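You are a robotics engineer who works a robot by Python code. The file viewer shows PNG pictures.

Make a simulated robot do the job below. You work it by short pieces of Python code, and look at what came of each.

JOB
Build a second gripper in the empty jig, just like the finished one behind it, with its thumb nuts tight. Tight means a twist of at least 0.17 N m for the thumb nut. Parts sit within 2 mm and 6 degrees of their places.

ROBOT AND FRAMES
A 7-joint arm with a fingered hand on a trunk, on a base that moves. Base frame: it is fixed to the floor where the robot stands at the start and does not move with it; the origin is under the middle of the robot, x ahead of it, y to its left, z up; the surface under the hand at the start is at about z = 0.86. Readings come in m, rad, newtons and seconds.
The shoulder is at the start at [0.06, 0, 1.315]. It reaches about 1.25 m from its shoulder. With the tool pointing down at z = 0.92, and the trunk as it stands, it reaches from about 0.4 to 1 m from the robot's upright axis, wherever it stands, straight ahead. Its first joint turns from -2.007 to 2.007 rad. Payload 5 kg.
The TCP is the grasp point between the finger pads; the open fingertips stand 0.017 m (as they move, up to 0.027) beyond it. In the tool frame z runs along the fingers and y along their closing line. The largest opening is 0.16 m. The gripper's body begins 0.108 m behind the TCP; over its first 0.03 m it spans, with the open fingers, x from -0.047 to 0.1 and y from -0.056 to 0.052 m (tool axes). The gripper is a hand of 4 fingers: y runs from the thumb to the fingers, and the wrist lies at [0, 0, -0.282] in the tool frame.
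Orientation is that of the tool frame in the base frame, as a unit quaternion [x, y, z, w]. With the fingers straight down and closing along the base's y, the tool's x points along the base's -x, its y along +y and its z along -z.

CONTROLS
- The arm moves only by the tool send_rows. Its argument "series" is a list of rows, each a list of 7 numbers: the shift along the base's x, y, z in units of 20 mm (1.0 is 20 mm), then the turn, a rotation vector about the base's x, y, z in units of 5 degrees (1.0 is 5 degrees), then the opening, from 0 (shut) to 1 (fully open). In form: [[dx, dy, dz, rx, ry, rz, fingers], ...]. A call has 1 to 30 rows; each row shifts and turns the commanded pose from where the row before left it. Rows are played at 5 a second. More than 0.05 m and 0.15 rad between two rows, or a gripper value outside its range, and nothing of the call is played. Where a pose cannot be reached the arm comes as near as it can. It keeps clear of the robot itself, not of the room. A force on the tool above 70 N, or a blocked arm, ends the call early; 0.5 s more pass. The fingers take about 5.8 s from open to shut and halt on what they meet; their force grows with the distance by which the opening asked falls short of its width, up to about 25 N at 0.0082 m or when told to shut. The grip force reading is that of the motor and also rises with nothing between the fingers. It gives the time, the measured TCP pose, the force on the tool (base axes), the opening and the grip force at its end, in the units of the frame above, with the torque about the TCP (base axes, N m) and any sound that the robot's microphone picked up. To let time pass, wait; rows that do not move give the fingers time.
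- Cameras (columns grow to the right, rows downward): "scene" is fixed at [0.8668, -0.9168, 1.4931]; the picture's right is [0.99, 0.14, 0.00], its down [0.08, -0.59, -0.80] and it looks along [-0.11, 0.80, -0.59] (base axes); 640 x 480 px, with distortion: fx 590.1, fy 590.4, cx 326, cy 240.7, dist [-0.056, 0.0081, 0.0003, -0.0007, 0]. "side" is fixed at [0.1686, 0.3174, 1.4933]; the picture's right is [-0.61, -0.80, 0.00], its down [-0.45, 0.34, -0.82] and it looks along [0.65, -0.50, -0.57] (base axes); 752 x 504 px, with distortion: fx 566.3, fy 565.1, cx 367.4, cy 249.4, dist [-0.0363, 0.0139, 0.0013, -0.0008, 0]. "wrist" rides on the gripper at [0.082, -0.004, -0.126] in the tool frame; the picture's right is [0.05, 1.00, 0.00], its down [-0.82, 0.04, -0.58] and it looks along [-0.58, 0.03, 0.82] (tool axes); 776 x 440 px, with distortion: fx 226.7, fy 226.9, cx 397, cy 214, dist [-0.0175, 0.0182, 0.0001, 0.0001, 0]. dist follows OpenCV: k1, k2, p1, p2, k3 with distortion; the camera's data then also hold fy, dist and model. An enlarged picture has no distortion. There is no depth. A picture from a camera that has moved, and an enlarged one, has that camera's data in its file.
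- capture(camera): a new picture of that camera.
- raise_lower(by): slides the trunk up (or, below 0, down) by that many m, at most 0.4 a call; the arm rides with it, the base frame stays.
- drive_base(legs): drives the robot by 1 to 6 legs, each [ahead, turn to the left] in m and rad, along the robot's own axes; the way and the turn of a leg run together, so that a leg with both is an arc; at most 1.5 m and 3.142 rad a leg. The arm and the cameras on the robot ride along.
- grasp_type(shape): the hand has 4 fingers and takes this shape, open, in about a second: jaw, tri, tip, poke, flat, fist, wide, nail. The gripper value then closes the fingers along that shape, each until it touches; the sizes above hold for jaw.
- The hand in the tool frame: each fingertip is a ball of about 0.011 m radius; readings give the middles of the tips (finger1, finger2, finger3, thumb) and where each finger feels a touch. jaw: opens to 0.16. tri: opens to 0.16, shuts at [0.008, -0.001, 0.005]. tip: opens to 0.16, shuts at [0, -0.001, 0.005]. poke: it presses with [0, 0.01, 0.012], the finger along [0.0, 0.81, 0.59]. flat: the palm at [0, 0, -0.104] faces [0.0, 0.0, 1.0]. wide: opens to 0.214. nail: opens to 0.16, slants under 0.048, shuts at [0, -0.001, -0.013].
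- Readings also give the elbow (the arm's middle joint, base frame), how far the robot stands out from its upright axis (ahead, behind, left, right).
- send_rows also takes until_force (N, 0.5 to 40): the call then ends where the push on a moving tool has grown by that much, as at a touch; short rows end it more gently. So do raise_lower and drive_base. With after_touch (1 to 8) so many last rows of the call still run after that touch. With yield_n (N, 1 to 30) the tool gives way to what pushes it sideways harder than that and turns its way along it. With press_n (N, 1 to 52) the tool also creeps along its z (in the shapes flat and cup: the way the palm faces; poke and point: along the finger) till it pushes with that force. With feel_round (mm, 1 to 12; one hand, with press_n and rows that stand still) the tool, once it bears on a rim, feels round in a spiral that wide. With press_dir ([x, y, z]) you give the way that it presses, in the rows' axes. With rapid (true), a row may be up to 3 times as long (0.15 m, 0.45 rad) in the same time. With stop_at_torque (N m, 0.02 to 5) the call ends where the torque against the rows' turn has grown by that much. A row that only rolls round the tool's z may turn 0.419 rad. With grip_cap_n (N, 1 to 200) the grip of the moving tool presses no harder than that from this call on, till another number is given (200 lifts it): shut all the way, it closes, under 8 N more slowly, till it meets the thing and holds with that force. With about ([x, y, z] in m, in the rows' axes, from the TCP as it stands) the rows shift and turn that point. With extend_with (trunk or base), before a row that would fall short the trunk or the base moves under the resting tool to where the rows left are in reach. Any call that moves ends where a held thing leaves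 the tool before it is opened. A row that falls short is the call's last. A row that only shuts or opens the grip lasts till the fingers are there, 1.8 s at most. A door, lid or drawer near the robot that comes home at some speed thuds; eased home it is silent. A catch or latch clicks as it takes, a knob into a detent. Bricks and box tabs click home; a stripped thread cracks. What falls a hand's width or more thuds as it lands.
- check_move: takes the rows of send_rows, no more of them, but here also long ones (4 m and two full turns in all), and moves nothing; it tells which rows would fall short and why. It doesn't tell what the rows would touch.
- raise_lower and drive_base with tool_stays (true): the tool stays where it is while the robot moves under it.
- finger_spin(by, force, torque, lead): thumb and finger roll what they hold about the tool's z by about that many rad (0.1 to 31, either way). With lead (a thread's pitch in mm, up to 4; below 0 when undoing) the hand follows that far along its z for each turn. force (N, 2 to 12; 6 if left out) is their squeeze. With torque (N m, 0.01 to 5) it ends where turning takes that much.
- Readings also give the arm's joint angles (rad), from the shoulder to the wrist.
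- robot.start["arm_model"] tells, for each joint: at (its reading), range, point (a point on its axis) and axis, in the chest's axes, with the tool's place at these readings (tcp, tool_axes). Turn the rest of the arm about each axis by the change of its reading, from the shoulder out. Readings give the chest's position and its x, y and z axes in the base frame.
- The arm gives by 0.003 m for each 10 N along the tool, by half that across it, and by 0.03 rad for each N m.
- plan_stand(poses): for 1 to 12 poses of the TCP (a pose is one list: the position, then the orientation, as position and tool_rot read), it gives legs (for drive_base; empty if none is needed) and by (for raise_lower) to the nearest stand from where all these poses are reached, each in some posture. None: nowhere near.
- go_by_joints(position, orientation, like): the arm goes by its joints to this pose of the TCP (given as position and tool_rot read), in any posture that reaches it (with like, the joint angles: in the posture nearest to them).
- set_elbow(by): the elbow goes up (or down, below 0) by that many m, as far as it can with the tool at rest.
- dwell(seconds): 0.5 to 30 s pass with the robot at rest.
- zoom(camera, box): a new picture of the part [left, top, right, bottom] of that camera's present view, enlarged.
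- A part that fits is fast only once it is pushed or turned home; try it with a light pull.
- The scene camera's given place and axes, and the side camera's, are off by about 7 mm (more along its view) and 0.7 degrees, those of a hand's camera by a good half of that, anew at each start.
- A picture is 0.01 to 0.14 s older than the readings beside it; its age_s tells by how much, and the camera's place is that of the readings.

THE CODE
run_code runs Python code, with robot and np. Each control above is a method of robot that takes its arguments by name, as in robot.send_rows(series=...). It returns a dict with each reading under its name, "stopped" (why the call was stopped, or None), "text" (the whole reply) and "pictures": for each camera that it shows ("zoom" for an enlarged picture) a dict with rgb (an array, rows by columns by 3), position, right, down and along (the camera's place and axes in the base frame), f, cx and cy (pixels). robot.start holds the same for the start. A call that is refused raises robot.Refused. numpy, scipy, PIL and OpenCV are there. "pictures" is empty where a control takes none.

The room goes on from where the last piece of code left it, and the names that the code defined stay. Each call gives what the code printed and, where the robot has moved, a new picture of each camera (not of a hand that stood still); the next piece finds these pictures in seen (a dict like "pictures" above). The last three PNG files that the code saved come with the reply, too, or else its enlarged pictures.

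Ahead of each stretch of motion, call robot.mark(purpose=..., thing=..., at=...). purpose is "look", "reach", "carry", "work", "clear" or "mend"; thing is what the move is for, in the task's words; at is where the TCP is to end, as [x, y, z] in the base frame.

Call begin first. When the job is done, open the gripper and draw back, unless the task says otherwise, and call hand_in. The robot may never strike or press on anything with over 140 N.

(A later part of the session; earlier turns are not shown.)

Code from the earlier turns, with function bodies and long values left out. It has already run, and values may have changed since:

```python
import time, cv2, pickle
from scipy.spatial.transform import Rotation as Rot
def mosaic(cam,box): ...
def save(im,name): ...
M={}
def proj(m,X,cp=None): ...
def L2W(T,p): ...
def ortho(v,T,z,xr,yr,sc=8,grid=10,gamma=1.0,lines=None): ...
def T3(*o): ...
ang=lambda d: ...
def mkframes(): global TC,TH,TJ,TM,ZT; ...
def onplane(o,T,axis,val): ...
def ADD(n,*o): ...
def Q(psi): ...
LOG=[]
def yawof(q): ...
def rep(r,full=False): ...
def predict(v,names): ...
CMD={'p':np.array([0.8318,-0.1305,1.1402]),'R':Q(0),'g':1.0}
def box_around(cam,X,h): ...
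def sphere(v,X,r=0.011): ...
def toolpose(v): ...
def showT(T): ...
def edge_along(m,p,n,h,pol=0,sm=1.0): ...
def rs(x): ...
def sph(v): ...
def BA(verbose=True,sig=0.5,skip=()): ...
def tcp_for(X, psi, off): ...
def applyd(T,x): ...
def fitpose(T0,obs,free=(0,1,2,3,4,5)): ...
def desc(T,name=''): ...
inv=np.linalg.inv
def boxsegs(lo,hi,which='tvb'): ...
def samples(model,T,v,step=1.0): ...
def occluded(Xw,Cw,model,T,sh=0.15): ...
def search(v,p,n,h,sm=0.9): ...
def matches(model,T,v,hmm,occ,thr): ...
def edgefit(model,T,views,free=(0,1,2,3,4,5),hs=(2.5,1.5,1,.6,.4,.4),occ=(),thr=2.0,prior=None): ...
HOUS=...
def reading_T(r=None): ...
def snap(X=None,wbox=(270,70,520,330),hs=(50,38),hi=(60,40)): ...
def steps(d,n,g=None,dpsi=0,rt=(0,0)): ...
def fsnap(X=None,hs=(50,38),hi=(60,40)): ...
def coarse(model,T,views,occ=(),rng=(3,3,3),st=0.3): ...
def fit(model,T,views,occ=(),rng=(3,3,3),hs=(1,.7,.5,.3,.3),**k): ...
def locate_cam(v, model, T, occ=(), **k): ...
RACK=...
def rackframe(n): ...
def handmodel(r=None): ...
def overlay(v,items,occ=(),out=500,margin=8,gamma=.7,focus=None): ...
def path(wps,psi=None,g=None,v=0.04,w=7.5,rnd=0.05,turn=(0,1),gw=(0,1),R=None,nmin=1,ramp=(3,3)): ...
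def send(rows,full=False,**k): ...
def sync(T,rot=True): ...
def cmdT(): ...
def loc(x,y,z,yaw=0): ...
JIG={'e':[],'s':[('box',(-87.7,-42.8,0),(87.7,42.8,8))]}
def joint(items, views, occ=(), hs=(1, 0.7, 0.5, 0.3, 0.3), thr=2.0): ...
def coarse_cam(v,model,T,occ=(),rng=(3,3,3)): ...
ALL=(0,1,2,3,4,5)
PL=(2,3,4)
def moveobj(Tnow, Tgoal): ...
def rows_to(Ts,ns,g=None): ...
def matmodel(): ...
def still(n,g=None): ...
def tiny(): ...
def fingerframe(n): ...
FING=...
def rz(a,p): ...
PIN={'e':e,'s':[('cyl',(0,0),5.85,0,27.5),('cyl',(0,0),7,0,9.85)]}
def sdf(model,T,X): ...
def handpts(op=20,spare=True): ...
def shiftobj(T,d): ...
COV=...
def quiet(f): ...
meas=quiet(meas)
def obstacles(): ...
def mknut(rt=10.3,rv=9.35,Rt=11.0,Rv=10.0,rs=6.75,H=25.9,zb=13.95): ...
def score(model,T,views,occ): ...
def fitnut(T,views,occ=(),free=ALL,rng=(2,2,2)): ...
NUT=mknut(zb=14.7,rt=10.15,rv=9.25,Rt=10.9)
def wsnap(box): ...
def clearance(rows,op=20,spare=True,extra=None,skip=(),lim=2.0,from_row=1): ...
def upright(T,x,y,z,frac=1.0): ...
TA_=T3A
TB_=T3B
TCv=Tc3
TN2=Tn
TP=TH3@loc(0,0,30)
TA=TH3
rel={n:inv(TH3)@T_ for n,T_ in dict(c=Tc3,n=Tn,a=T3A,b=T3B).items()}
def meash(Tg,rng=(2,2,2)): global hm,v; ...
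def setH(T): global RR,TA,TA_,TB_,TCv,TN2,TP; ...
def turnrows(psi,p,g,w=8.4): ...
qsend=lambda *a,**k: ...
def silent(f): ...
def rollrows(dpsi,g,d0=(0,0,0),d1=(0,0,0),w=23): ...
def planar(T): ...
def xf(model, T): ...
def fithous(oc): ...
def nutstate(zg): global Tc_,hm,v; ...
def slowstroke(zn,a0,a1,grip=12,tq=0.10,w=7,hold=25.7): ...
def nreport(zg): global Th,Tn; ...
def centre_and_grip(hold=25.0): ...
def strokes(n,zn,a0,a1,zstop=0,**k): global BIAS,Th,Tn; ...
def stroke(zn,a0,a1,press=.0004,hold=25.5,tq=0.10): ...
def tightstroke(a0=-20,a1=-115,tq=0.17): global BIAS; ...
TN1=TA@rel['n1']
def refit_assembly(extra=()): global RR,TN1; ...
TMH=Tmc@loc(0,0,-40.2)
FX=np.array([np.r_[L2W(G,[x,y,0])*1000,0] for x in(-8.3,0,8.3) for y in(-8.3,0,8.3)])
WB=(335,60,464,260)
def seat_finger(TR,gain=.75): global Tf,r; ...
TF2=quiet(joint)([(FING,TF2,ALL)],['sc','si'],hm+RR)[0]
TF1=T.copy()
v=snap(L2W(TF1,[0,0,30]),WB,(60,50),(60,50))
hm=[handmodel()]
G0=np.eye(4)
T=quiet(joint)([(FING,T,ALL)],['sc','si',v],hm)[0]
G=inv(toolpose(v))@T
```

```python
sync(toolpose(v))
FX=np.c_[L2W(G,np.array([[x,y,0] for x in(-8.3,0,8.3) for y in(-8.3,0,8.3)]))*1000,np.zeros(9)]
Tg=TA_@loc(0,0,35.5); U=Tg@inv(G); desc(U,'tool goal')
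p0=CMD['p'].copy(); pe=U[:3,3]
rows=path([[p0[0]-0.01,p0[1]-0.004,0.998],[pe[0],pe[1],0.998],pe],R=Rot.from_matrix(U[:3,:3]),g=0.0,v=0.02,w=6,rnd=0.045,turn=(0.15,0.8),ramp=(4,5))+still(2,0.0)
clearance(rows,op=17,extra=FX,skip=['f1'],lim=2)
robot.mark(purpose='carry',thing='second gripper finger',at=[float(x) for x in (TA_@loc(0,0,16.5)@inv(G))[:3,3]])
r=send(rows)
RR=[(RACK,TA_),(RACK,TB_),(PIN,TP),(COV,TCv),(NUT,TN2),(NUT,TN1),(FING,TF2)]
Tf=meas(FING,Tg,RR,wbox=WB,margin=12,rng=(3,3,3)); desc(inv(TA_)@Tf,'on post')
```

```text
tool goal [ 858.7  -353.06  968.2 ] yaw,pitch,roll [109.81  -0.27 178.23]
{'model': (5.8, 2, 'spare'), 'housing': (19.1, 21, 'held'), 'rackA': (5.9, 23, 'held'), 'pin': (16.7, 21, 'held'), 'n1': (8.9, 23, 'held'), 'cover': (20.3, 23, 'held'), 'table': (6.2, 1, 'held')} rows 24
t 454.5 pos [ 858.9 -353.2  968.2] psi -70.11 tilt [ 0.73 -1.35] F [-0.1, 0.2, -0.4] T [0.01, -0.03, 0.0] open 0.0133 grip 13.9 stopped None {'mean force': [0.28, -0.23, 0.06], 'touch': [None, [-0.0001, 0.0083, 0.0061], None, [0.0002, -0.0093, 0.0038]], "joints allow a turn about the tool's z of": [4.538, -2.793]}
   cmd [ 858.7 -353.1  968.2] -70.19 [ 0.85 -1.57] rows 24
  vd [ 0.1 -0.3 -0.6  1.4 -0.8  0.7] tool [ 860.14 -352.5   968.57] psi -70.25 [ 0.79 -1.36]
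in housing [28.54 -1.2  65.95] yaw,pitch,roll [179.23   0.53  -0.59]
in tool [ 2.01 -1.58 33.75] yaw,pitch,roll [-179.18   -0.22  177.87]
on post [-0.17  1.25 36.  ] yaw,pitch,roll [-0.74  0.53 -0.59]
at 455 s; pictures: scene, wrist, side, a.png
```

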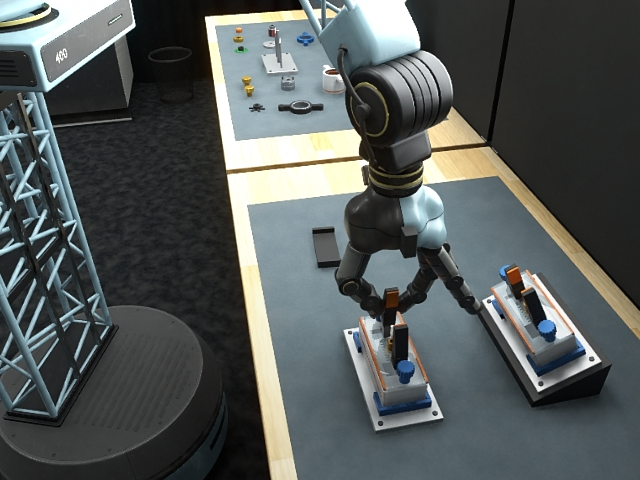

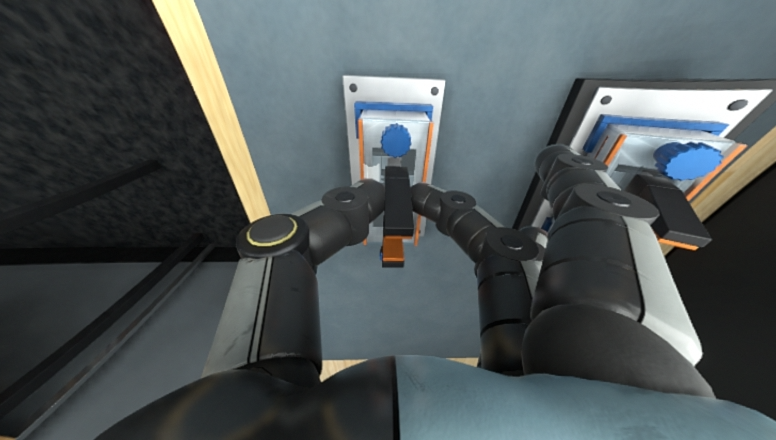

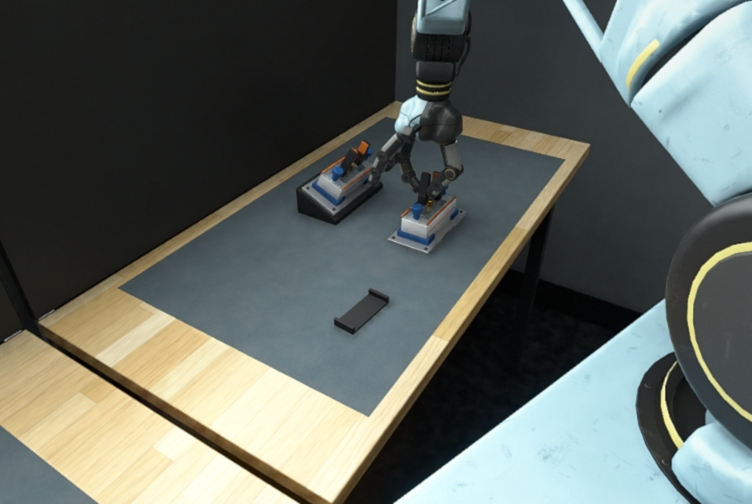

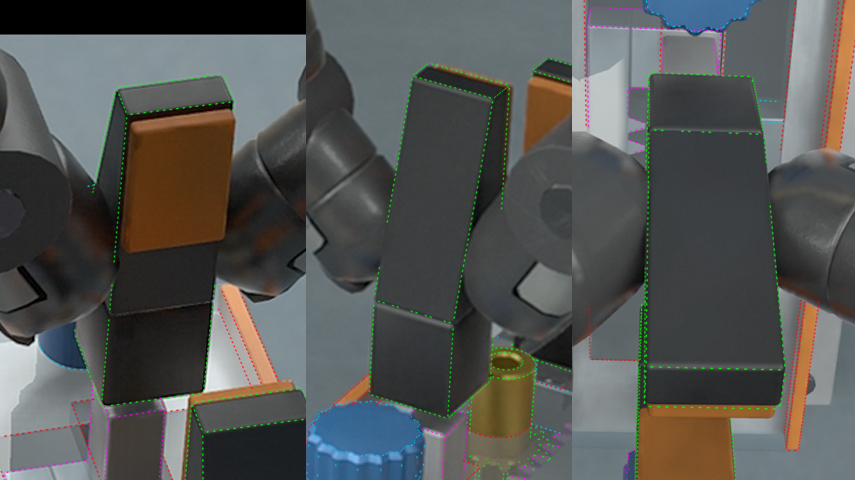

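```python
robot.mark(purpose='work',thing='second gripper finger (press onto its post)',at=[float(x) for x in (TA_@loc(0,0,16.5)@inv(G))[:3,3]])
seat_finger(TA_)
print(r['text'].splitlines()[-2:])
```

```text
t 455.4 pos [ 859.1 -352.8  964.4] psi -70.11 tilt [ 0.73 -1.35] F [0.0, 0.4, 0.0] T [0.04, 0.06, -0.01] open 0.0133 grip 13.4 stopped None {'mean force': [-0.15, -0.4, -0.26], 'touch': [None, [0.0006, 0.0083, 0.0063], None, [0.0004, -0.0088, 0.0037]], "joints allow a turn about the tool's z of": [4.538, -2.793]}
   cmd [ 859.3 -352.9  963.7] -70.25 [ 0.79 -1.36] rows 3
  vd [-0.7  0.   0.5  1.3  0.4 -0.8] tool [ 859.13 -352.51  964.57] psi -70.28 [ 0.77 -1.34]
in housing [28.86 -0.31 61.94] yaw,pitch,roll [179.43   0.49  -0.36]
in tool [ 2.   -1.51 33.76] yaw,pitch,roll [-179.42   -0.2   178.12]
on post [-0.49  0.35 31.99] yaw,pitch,roll [-0.54  0.49 -0.36]
t 458.4 pos [ 858.6 -353.7  949.2] psi -70.21 tilt [ 0.76 -1.51] F [-0.3, -0.3, -0.2] T [-0.01, 0.0, 0.0] open 0.0134 grip 13.9 stopped stopped in row 12: the force on the tool changed by as much as was asked; the commanded pose now lies on the row's line, as far along as the tool got {'touch': [None, [-0.0004, 0.0082, 0.0064], None, [-0.0002, -0.0095, 0.0044]], "joints allow a turn about the tool's z of": [4.538, -2.793], 'heard': 'snap', 'stopped in row 12': "the force on the tool changed by as much as was asked; the commanded pose now lies on the row's line, as far along as the tool got"}
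   cmd [ 859.  -352.9  948.6] -70.28 [ 0.77 -1.34] rows 12
  vd [ 0.4 -0.7  0.2  0.4 -0.3 -0.3] tool [ 858.32 -353.28  949.63] psi -70.29 [ 0.82 -1.42]
in housing [28.31  0.48 46.96] yaw,pitch,roll [179.05   0.37   0.12]
in tool [ 1.9  -1.34 33.8 ] yaw,pitch,roll [-179.05   -0.05  178.51]
on post [ 0.06 -0.43 17.01] yaw,pitch,roll [-0.92  0.37  0.12]
['heard: snap', "stopped in row 12: the force on the tool changed by as much as was asked; the commanded pose now lies on the row's line, as far along as the tool got"]
at 458 s; pictures: scene, wrist, side, a.png
```

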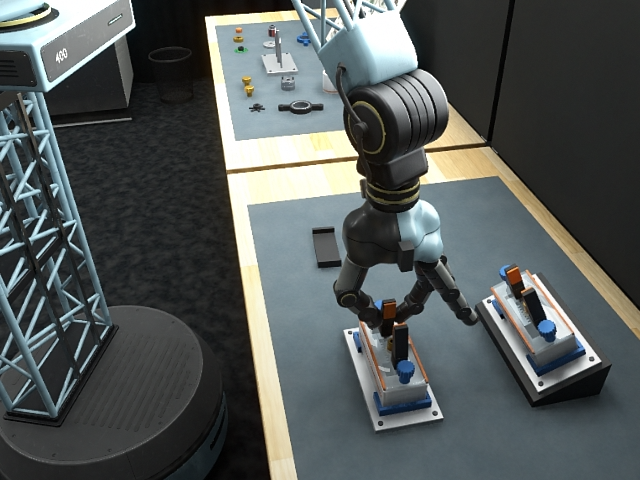

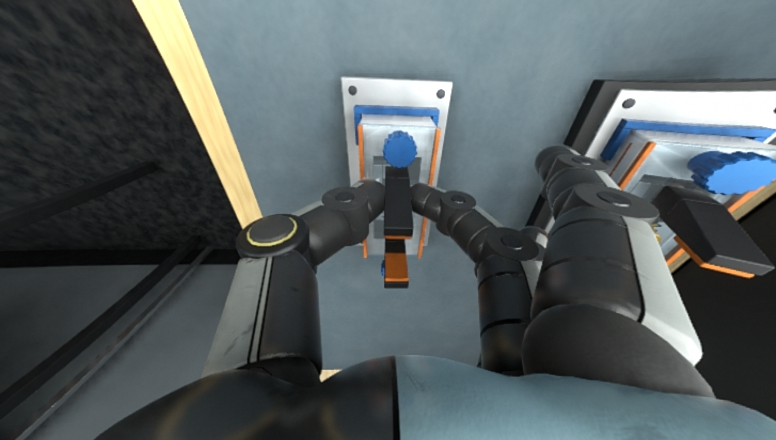

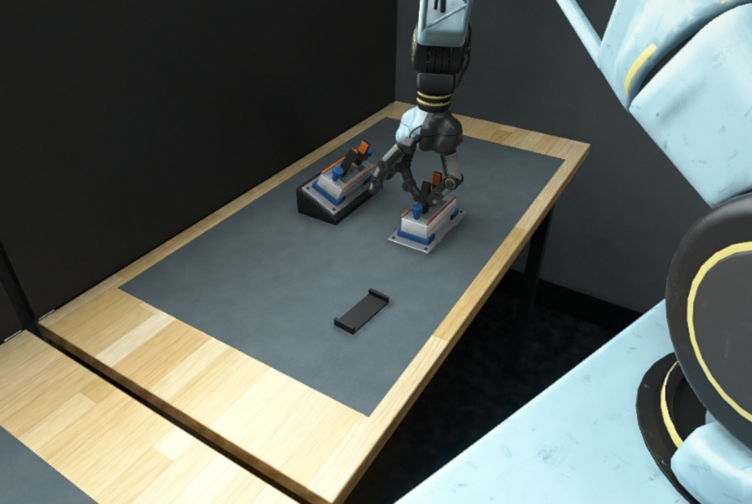

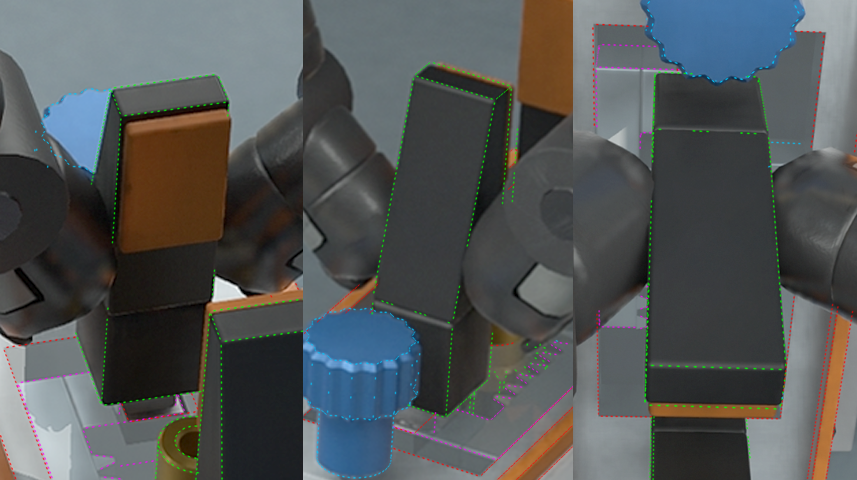

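```python
sync(toolpose(v))
T1=shiftobj(Tf,[1.7,-0.4,-0.4]); T2=shiftobj(Tf,[1.7,-0.4,-1.7])
robot.mark(purpose='work',thing='second gripper finger (slide to its place, press fully home)',at=[float(x) for x in moveobj(Tf,T1)[:3,3]])
r=send(rows_to([moveobj(Tf,T1),moveobj(Tf,T2)],[2,3])+still(2),until_force=7)
Tf=meas(FING,T1,RR,wbox=WB,rng=(2,2,2),show=False); tiny()
```

```text
t 460.0 pos [ 856.8 -351.   950.2] psi -70.21 tilt [ 0.73 -1.35] F [0.1, -0.8, 0.9] T [0.03, 0.01, 0.01] open 0.0134 grip 13.9 stopped None {'mean force': [-0.22, -0.35, 0.2], 'touch': [None, [0.0, 0.0082, 0.0066], None, [-0.0003, -0.0098, 0.0041]], "joints allow a turn about the tool's z of": [4.538, -2.793]}
   cmd [ 858.1 -351.5  947.9] -70.29 [ 0.82 -1.42] rows 7
  vd [ 0.8 -1.2  0.9 -0.5 -0.7 -0.6] tool [ 858.14 -351.37  949.47] psi -70.29 [ 0.85 -1.35]
in housing [30.12  0.23 46.61] yaw,pitch,roll [179.49   0.05  -0.19]
in tool [ 1.8  -1.54 33.99] yaw,pitch,roll [-179.5     0.31  178.25]
at 460 s; pictures: scene, wrist, side
```

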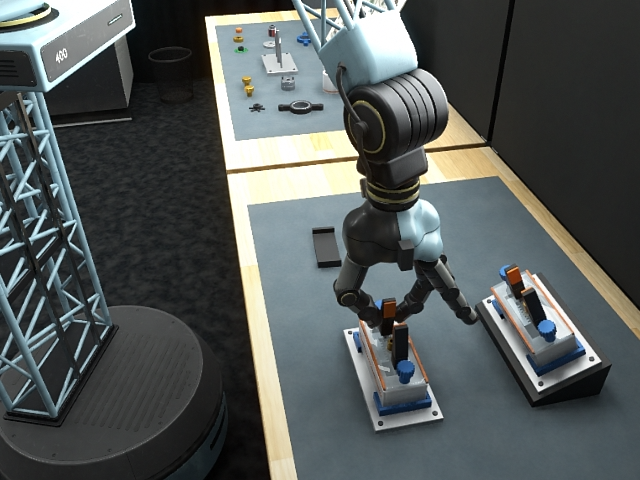

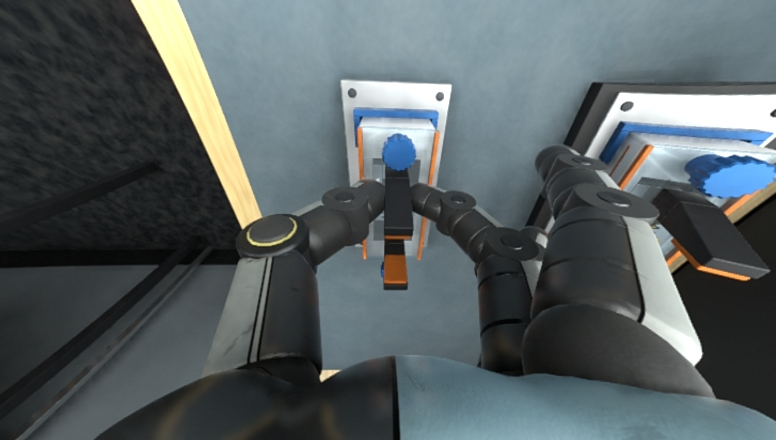

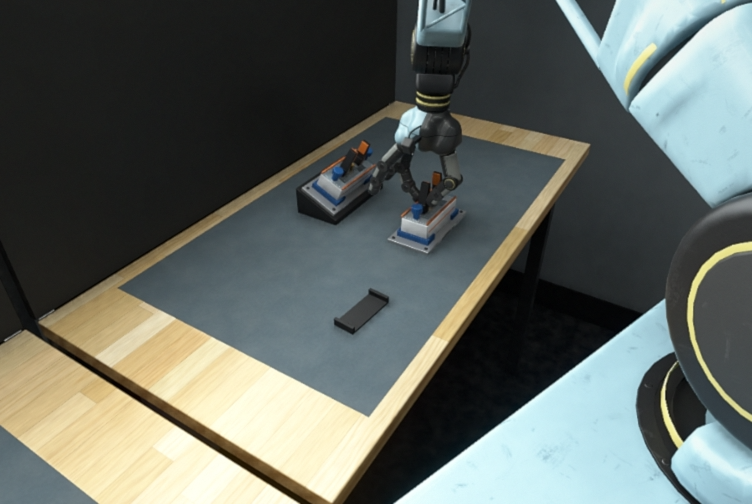

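```python
robot.mark(purpose='work',thing='second gripper finger (light pull to try the snap)',at=[float(x) for x in CMD['p']+[0,0,0.002]])
r=send(steps([0,0,0.0022],8)+still(2),until_force=1.8)
Tf=meas(FING,Tf,RR,wbox=WB,rng=(2,2,2),show=False); tiny()
```

```text
t 462.1 pos [ 859.5 -351.7  950. ] psi -70.21 tilt [ 0.73 -1.35] F [0.1, -0.3, -1.0] T [0.0, 0.02, -0.03] open 0.0134 grip 14.0 stopped stopped in row 8: the force on the tool changed by as much as was asked; the commanded pose now lies on the row's line, as far along as the tool got {'touch': [None, [-0.0001, 0.0081, 0.0051], None, [-0.0002, -0.0091, 0.004]], "joints allow a turn about the tool's z of": [4.538, -2.793], 'stopped in row 8': "the force on the tool changed by as much as was asked; the commanded pose now lies on the row's line, as far along as the tool got"}
   cmd [ 858.1 -351.5  950.1] -70.29 [ 0.82 -1.42] rows 10
  vd [ 0.3 -1.2 -0.   1.2 -0.3 -0.6] tool [ 859.07 -350.84  949.67] psi -70.28 [ 0.76 -1.39]
in housing [30.49 -0.85 46.96] yaw,pitch,roll [179.3    0.53  -0.1 ]
in tool [ 2.05 -1.51 33.84] yaw,pitch,roll [-179.29   -0.27  178.34]
at 462 s; pictures: scene, wrist, side
```

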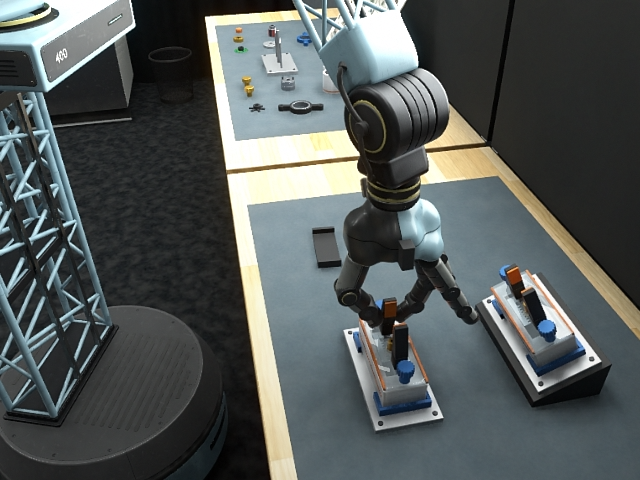

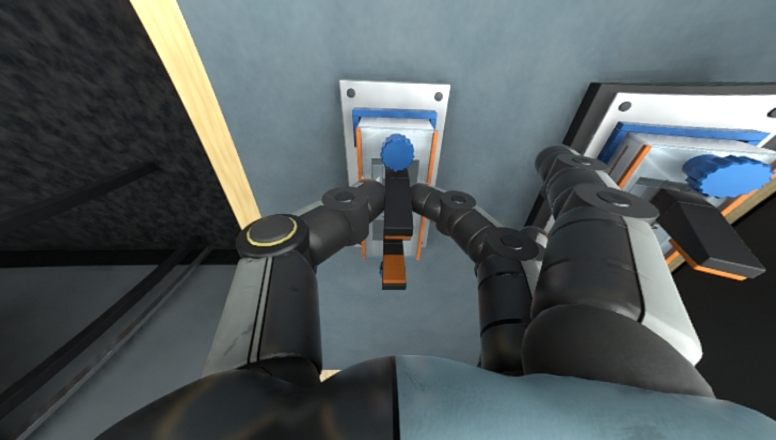

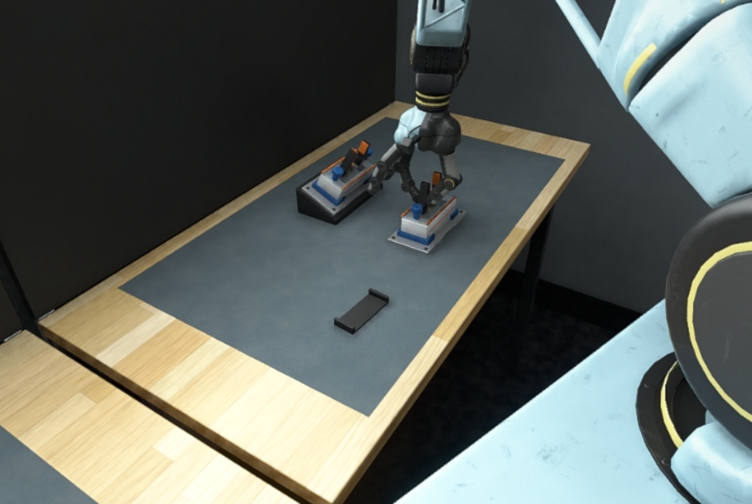

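```python
CMD['p']=np.array(LOG[-1]['cmd'][0]); CMD['R']=Rot.from_matrix(toolpose(v)[:3,:3])
d=TA[:3,:3]@np.array([-0.3,0.6,-0.6])/1000
robot.mark(purpose='work',thing='second gripper finger (ease off the pull)',at=[float(x) for x in CMD['p']+d])
r=send(steps(d,1)+still(2))
Tf=meas(FING,shiftobj(Tf,[-0.3,0.6,-0.4]),RR,wbox=WB,rng=(2,2,2),show=False); tiny()
```

```text
t 462.8 pos [ 858.3 -351.5  950.6] psi -70.21 tilt [ 0.73 -1.35] F [-0.1, -0.1, -0.3] T [0.0, -0.02, -0.01] open 0.0134 grip 14.2 stopped None {'mean force': [-0.17, -0.1, -0.31], 'touch': [None, [-0.0002, 0.0082, 0.0063], None, [-0.0003, -0.0089, 0.0037]], "joints allow a turn about the tool's z of": [4.538, -2.793]}
   cmd [ 857.7 -352.   949.5] -70.28 [ 0.76 -1.39] rows 3
  vd [ 0.2 -1.   0.6  0.6  0.9 -0.9] tool [ 858.34 -351.19  949.5 ] psi -70.26 [ 0.87 -1.29]
in housing [30.27 -0.02 46.59] yaw,pitch,roll [179.5    0.07  -0.13]
in tool [ 1.85 -1.5  34.04] yaw,pitch,roll [-179.49    0.33  178.36]
at 463 s; pictures: scene, wrist, side
```

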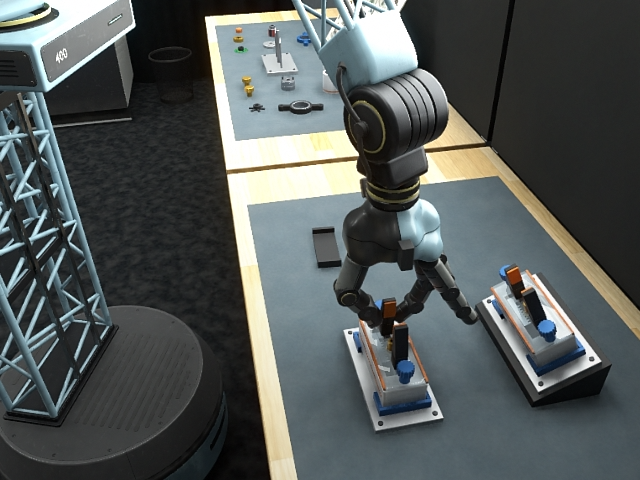

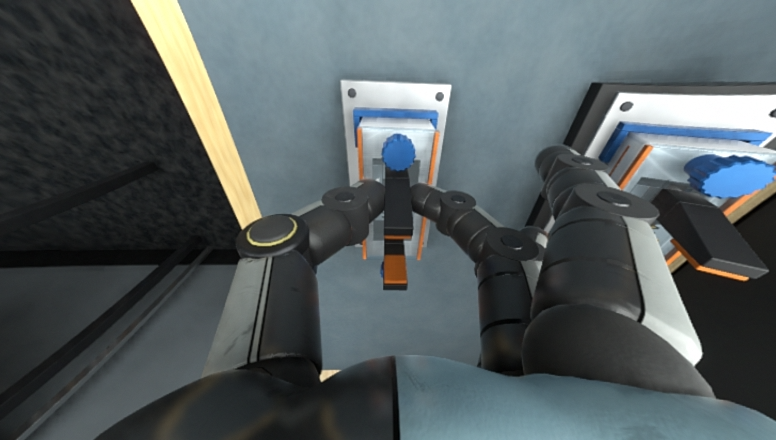

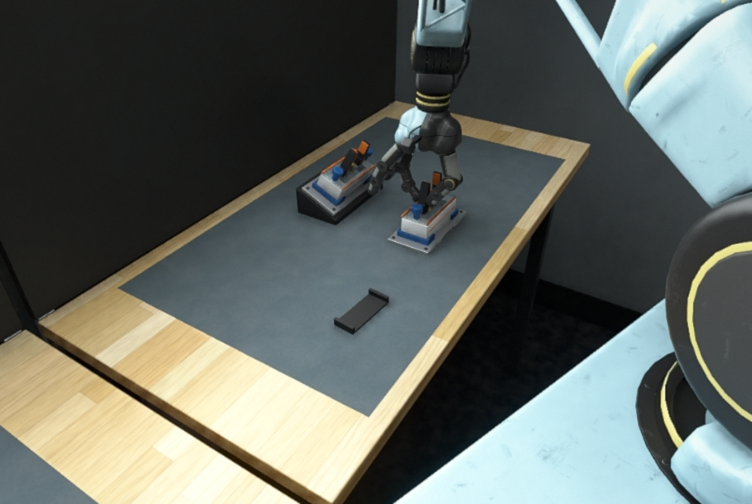

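```python
TF1=Tf.copy(); rel['a']=loc(30.1,0,29.95,180); setH(TA)
p0=CMD['p'].copy(); CMD['g']=0.028/0.16
pe=np.array([0.79,-0.375,1.11])
rows=path([p0+[0,0,0.09],pe],psi=-70.3,g=0.5,v=0.025,rnd=0.04,turn=(0.4,1),gw=(0,1))
clearance(rows,op=28,spare=True,lim=2)
CMD['g']=0.0
robot.mark(purpose='clear',thing='second gripper finger',at=[float(x) for x in pe])
r=send(still(1,0.028/0.16)+rows)
```

```text
{'model': (24.0, 2, 'spare'), 'rackA': (22.9, 1, 'thumb'), 'f1': (4.9, 1, 'finger'), 'n1': (20.7, 1, 'thumb')} rows 10
t 466.5 pos [ 789.7 -376.2 1108.3] psi -70.21 tilt [0. 0.] F [-0.2, 0.3, 0.7] T [-0.02, 0.01, 0.0] open 0.0762 grip 0.0 stopped None {"joints allow a turn about the tool's z of": [4.712, -2.793]}
   cmd [ 790. -375. 1110.] -70.3 [-0. -0.] rows 11
at 467 s; pictures: scene, wrist, side
```

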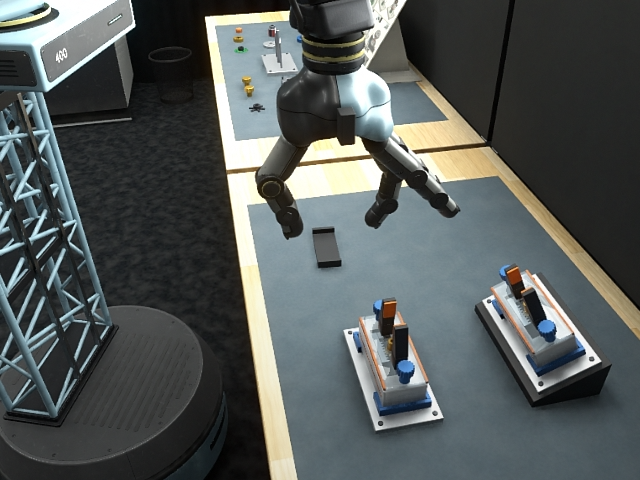

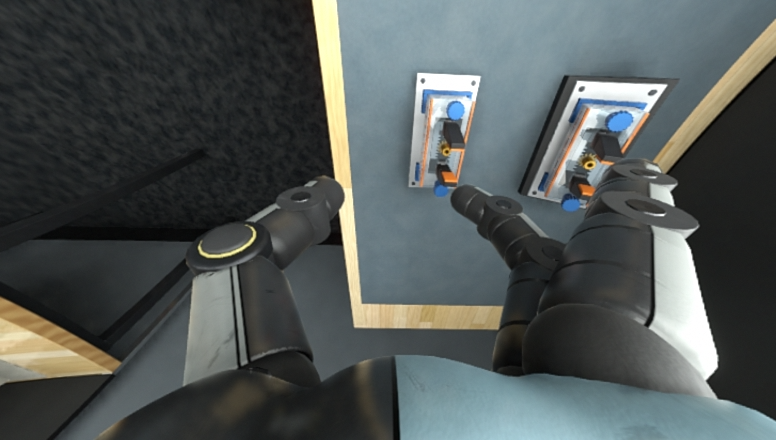

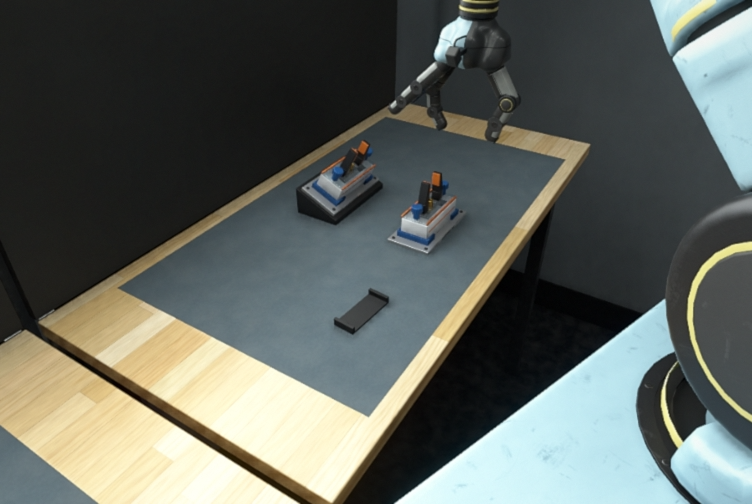

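```python
M['sc']=mosaic('scene',(330,250,620,440)); M['si']=mosaic('side',(285,130,480,262)); v=wsnap((395,60,690,220)); hm=[handmodel()]
refit_assembly(extra=[(FING,TF1),(FING,TF2)])
Fs=quiet(joint)([(FING,TF1,ALL),(FING,TF2,ALL)],['sc','si'],hm+RR)
for T in Fs: desc(inv(TA)@T,'finger')
H=quiet(joint)([(HOUS,TA,ALL)],['sc','si'],hm+RR+[(FING,Fs[0]),(FING,Fs[1])])[0]; desc(inv(TJ)@H,'housing 6dof')
print('--- model')
Ms=quiet(joint)([(HOUS,TMH,ALL),(FING,TMH@loc(29.9,0,46.4,180),ALL),(FING,TMH@loc(-29.9,0,46.4,0),ALL)],['sc','si'],hm)
desc(inv(TMH)@Ms[0],'model housing vs start')
for T in Ms[1:]: desc(inv(Ms[0])@T,'model finger')
def cr(k,b,s=1):
    im=M[k]['rgb'][b[1]*6:b[3]*6,b[0]*6:b[2]*6]; im=(255*(im/255.)**0.8).astype(np.uint8); return cv2.resize(im,None,fx=s,fy=s,interpolation=cv2.INTER_AREA)
import cv2
save(cr('sc',(330,250,620,440),0.8),'a'); save(cr('si',(285,130,480,262),1.0),'b'); save(cr(v,(395,60,690,220),0.85),'c')
```

```text
housing [-0.25  0.13  8.22] yaw,pitch,roll [-0.48  0.    0.  ]
c [ 0.37 -0.45 40.2 ] yaw,pitch,roll [-0.19  0.    0.  ]
n [-55.88  -0.11  45.25] yaw,pitch,roll [19.54 -0.    0.  ]
a [30.03 -0.21 29.95] yaw,pitch,roll [-179.94    0.      0.  ]
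b [-30.96  -0.64  29.95] yaw,pitch,roll [-0.88  0.    0.  ]
n1 [55.72 -0.15 45.24] yaw,pitch,roll [20.54 -0.    0.  ]
p [ 0.05 -0.57 29.9 ] yaw,pitch,roll [6.83 0.   0.  ]
finger [30.29 -0.2  46.58] yaw,pitch,roll [178.76   0.21  -0.16]
finger [-30.31  -0.54  46.35] yaw,pitch,roll [-1.62  0.13 -0.07]
housing 6dof [-0.26  0.36  8.14] yaw,pitch,roll [-0.47 -0.04  0.31]
--- model
model housing vs start [-0.09  1.27 -0.3 ] yaw,pitch,roll [-0.02 -0.08  1.49]
model finger [29.75  0.04 46.59] yaw,pitch,roll [-179.89   -0.48    1.51]
model finger [-29.89   0.04  46.85] yaw,pitch,roll [-0.48  0.39 -1.43]
at 467 s; pictures: a.png, b.png, c.png
```

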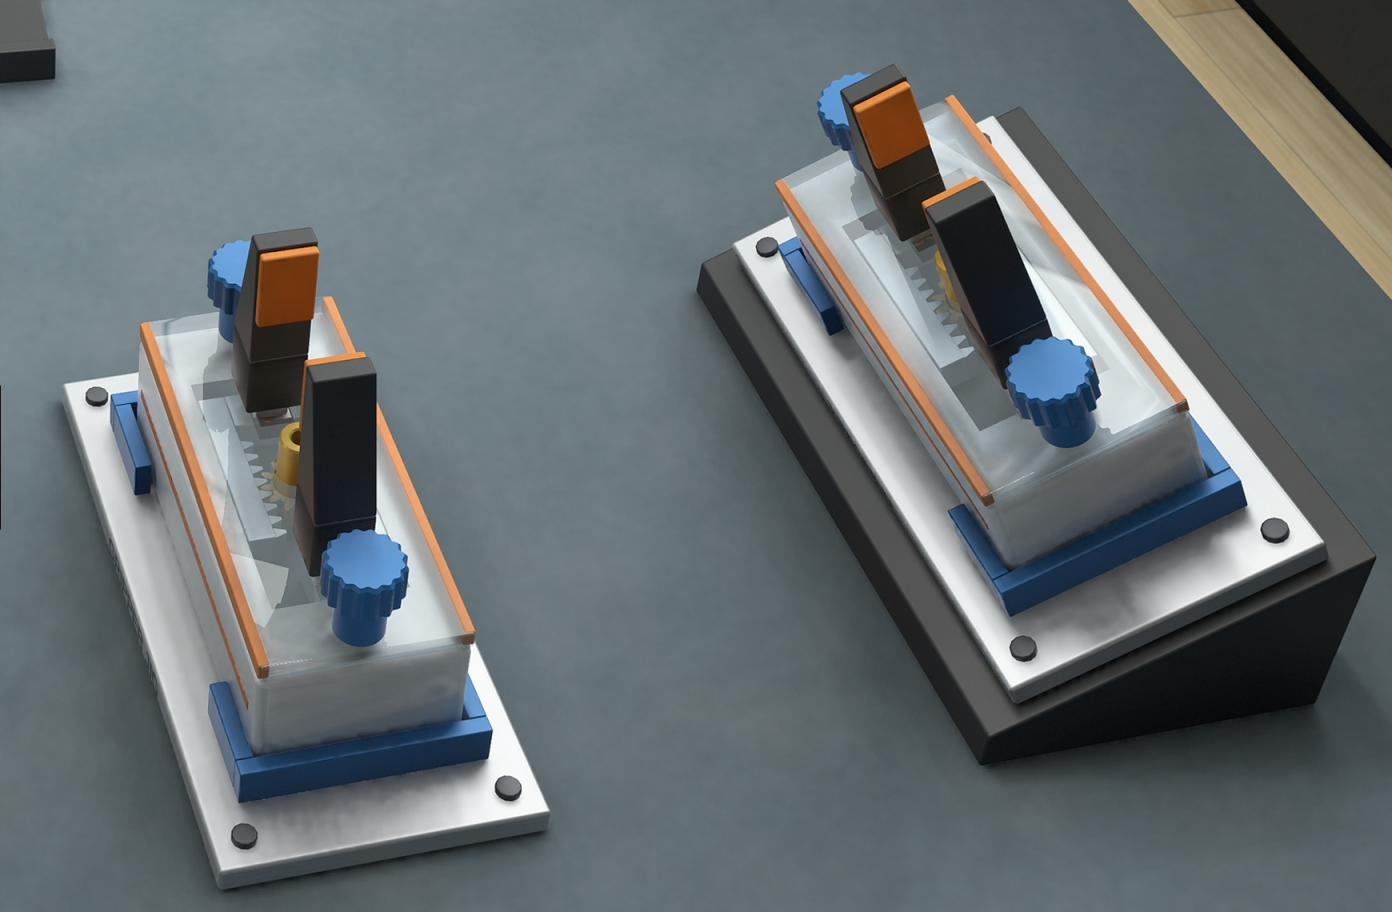

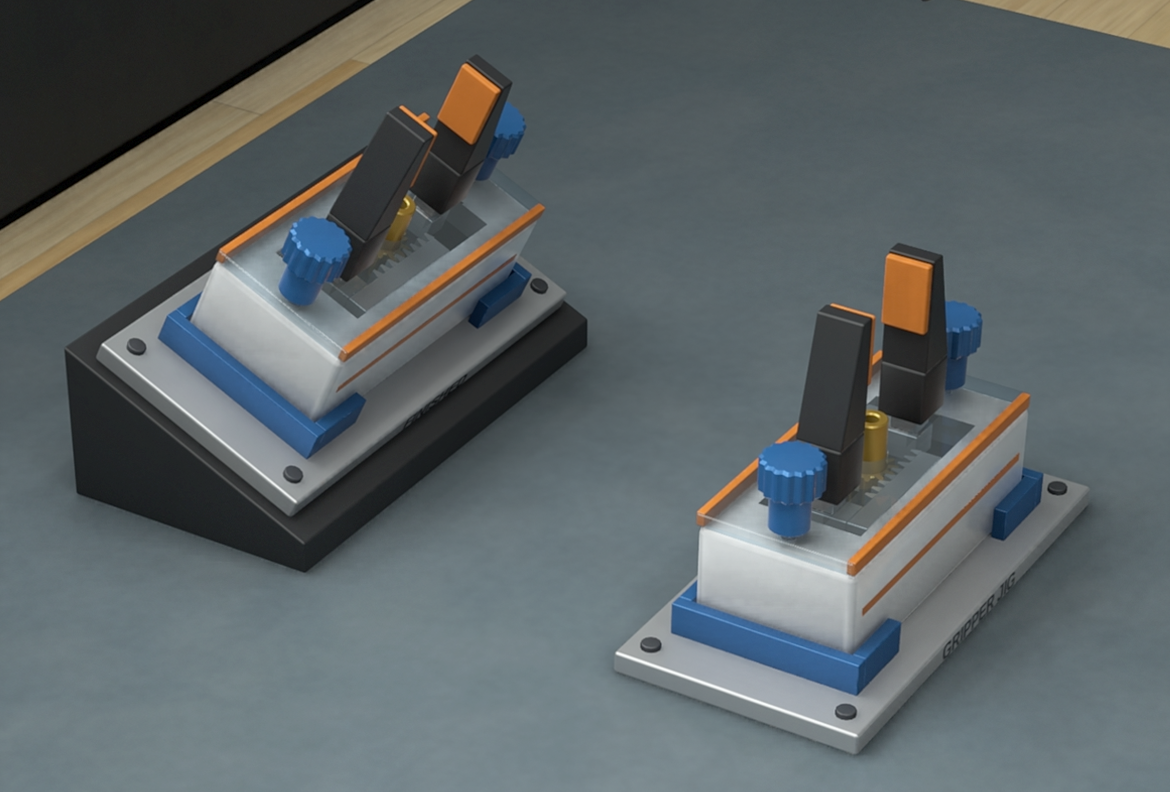

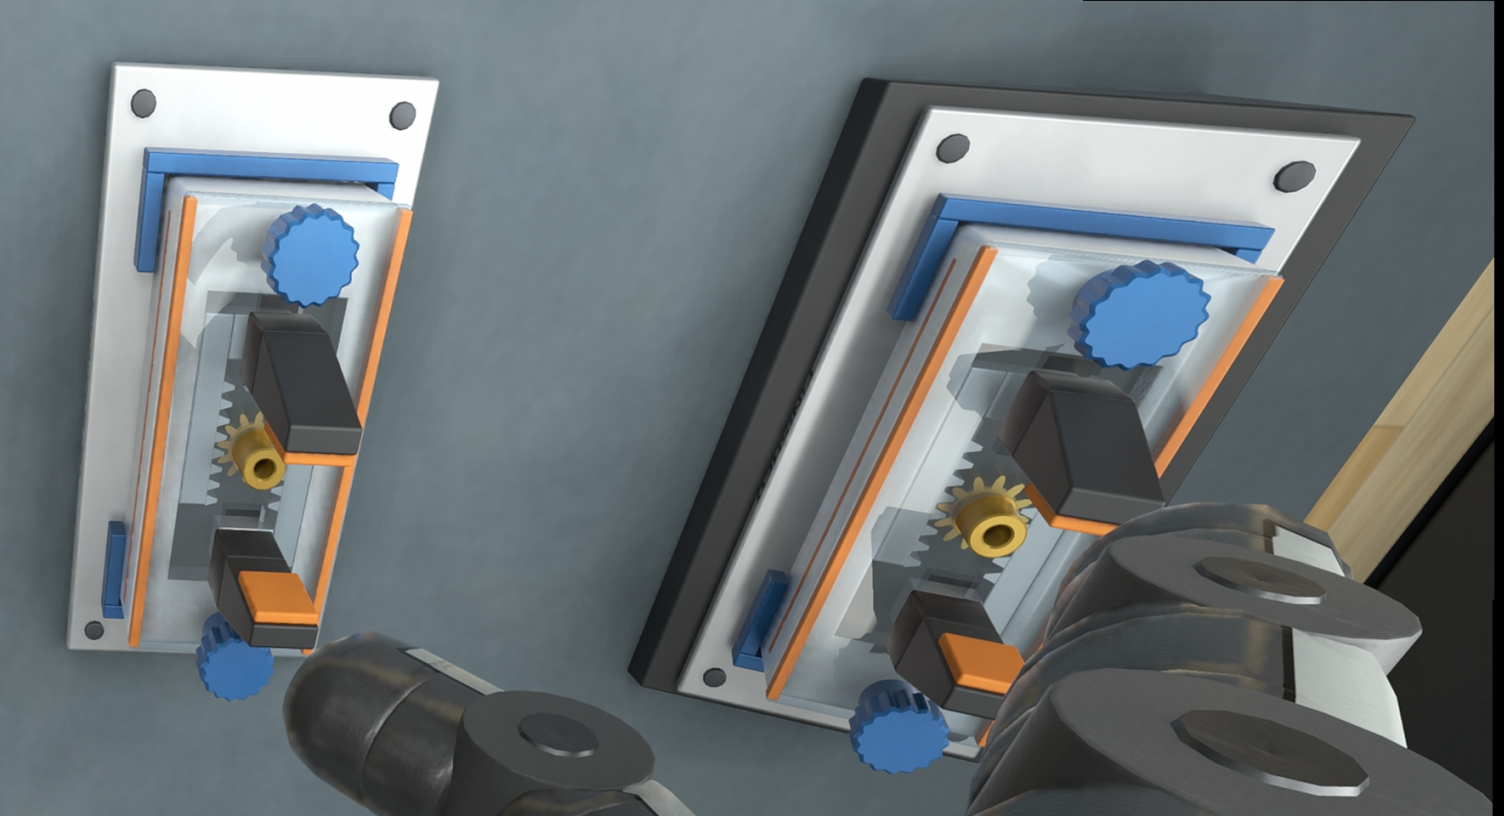

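```python
for T in Ms[1:]: desc(inv(TMH)@T,'model finger vs start frame')
TF1,TF2=Fs
coarse_cam(v,JIG,TJ,hm+[(HOUS,TA)]+RR+[(FING,TF1),(FING,TF2)])
for y0 in (0,4,8):
    Ts=quiet(joint)([(JIG,TJ,()),(HOUS,TA,()),(NUT,TN1,()),(NUT,TN2,()),(FING,TF1,()),(FING,TF2,()),(RACK,TA_,PL),(RACK,TB_,PL),(PIN,TA@loc(0,-0.4,29.9,y0),PL)],['sc','si',v],hm)
    for T,n in zip(Ts[-3:],'abp'): desc(inv(TA)@T,n)
a=overlay(v,[(PIN,Ts[-1])],occ=hm+[(FING,TF1),(FING,TF2)],out=600); b=overlay('si',[(PIN,Ts[-1])],occ=hm+[(FING,TF1),(FING,TF2)],out=600)
save(np.hstack([a,b]),'a')
Tm=quiet(joint)([(PIN,TMH@loc(0,0,29.9,0),PL)],['sc','si',v],hm+[(FING,Ms[1]),(FING,Ms[2])])[0]; desc(inv(TMH)@Tm,'model pinion')
save(overlay(v,[(PIN,Tm)],occ=hm+[(FING,Ms[1]),(FING,Ms[2])],out=600),'b')
```

```text
model finger vs start frame [29.59  0.08 46.31] yaw,pitch,roll [-179.9    -0.39    0.02]
model finger vs start frame [-30.05   0.1   46.49] yaw,pitch,roll [-0.49  0.32  0.07]
  vd [ 0.1 -1.4  0.6  0.2 -1.2  0.3] tool [ 790.36 -374.65 1108.87] psi -70.14 [ 0.04 -0.06]
a [30.04 -0.25 29.95] yaw,pitch,roll [-179.98    0.      0.  ]
b [-30.51  -0.55  29.95] yaw,pitch,roll [0.67 0.   0.  ]
p [ 0.07 -0.5  29.9 ] yaw,pitch,roll [-2.81  0.    0.  ]
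  vd [ 0.2 -1.3  0.5  0.2 -1.2  0.3] tool [ 790.36 -374.66 1108.85] psi -70.13 [ 0.04 -0.06]
a [30.05 -0.25 29.95] yaw,pitch,roll [-179.98    0.      0.  ]
b [-30.47  -0.49  29.95] yaw,pitch,roll [0.3 0.  0. ]
p [ 0.05 -0.48 29.9 ] yaw,pitch,roll [2.94 0.   0.  ]
  vd [ 0.2 -1.3  0.5  0.2 -1.2  0.3] tool [ 790.36 -374.66 1108.85] psi -70.13 [ 0.04 -0.06]
a [30.04 -0.25 29.95] yaw,pitch,roll [-179.98    0.      0.  ]
b [-30.47  -0.5   29.95] yaw,pitch,roll [0.29 0.   0.  ]
p [ 0.03 -0.45 29.9 ] yaw,pitch,roll [13.6  0.   0. ]
  vd [ 0.2  0.2 -0.   0.1 -0.5  0. ] tool [ 790.61 -374.99 1109.49] psi -70.06 [ 0.06 -0.11]
model pinion [-0.07  0.09 29.94] yaw,pitch,roll [ 0.28 -0.13 -0.  ]
at 467 s; pictures: a.png, b.png
```

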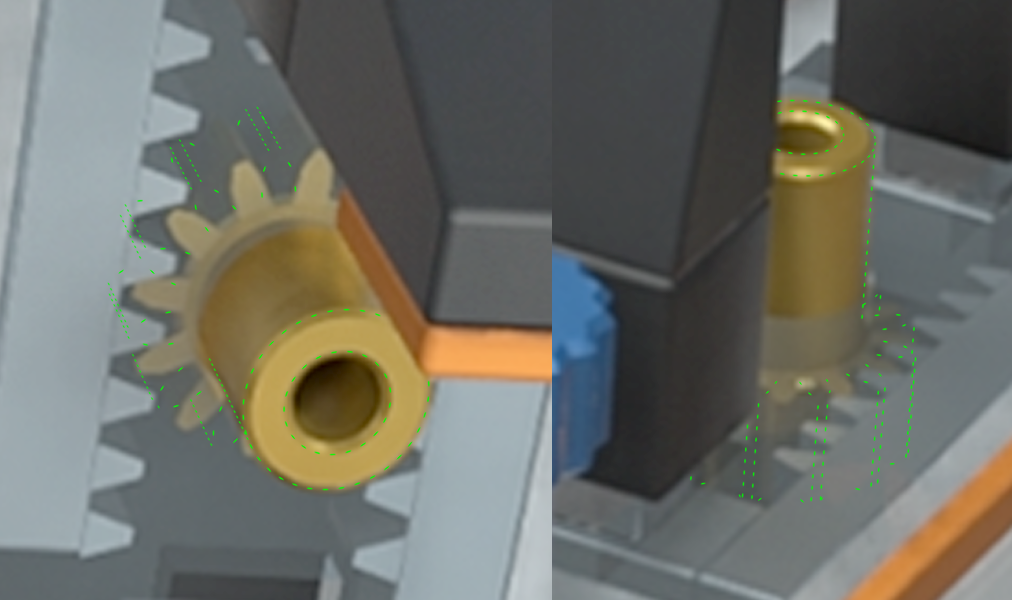

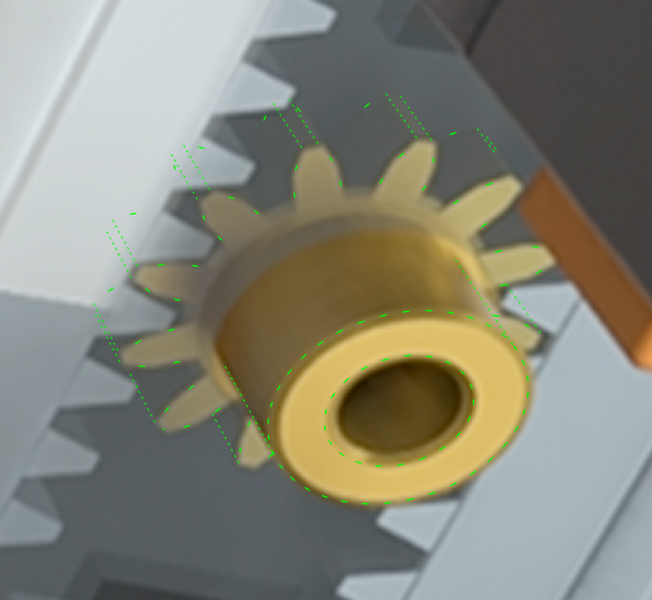

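```python
def phase(T):
    th=np.radians(np.arange(-10,140,0.5)); out=[]
    for rr in (8.3,9,9.6):
        uv=proj(M[v],L2W(T,np.stack([rr*np.cos(th),rr*np.sin(th),th*0+9.85],-1))).astype(np.float32)
        c=cv2.remap(M[v]['rgb'],uv[None,:,0],uv[None,:,1],cv2.INTER_LINEAR)[0].astype(float); y=c[:,0]-c[:,2]; y-=y.mean()
        out.append(round(np.degrees(np.angle((y*np.exp(12j*th)).sum()))/12,1))
    return out
Tm0=TMH@loc(0,0,29.9,0); print('model',phase(Tm0)); b=ortho(v,Tm0,9.85,(-20,20),(-20,20),sc=12)
Ts=silent(joint)([(JIG,TJ,()),(HOUS,TA,()),(NUT,TN1,()),(NUT,TN2,()),(FING,TF1,()),(FING,TF2,()),(RACK,TA_,PL),(RACK,TB_,PL),(PIN,TA@loc(0,-0.4,29.9,4),PL)],['sc','si',v],hm)
T0=TA@loc(0.05,-0.48,29.9,0); print('new',phase(T0)); a=ortho(v,T0,9.85,(-20,20),(-20,20),sc=12)
save(np.hstack([a,b]),'a')
for n,T in [('housing',TA),('cover',TCv),('rackA',Ts[-3]),('rackB',Ts[-2]),('pin',Ts[-1]),('n1',TN1),('n2',TN2),('f1',TF1),('f2',TF2)]: desc(inv(TJ)@T,n+' in jig')
```

```text
model [np.float64(0.8), np.float64(0.8), np.float64(0.7)]
new [np.float64(-2.9), np.float64(-2.9), np.float64(-3.0)]
housing in jig [-0.25  0.13  8.22] yaw,pitch,roll [-0.48  0.    0.  ]
cover in jig [ 0.12 -0.32 48.42] yaw,pitch,roll [-0.67  0.    0.  ]
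rackA in jig [29.8  -0.37 38.17] yaw,pitch,roll [179.54   0.     0.  ]
rackB in jig [-30.72  -0.12  38.17] yaw,pitch,roll [-0.32  0.    0.  ]
pin in jig [-0.21 -0.34 38.12] yaw,pitch,roll [2.3 0.  0. ]
n1 in jig [55.47 -0.49 53.46] yaw,pitch,roll [20.06 -0.    0.  ]
n2 in jig [-56.13   0.49  53.47] yaw,pitch,roll [19.05 -0.    0.  ]
f1 in jig [30.04 -0.33 54.8 ] yaw,pitch,roll [178.28   0.21  -0.16]
f2 in jig [-30.56  -0.16  54.57] yaw,pitch,roll [-2.1   0.13 -0.07]
at 467 s; pictures: a.png
```

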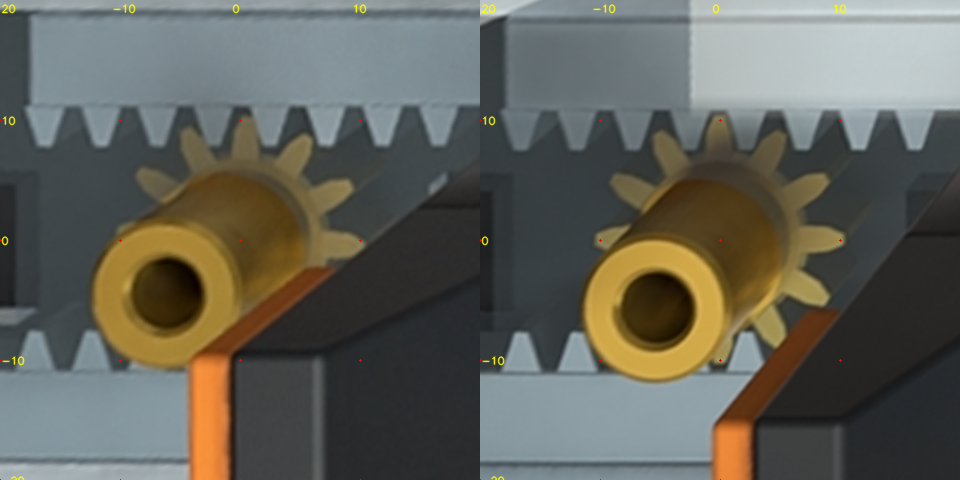

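Request:
hand_in()

```text
Handed in.
```

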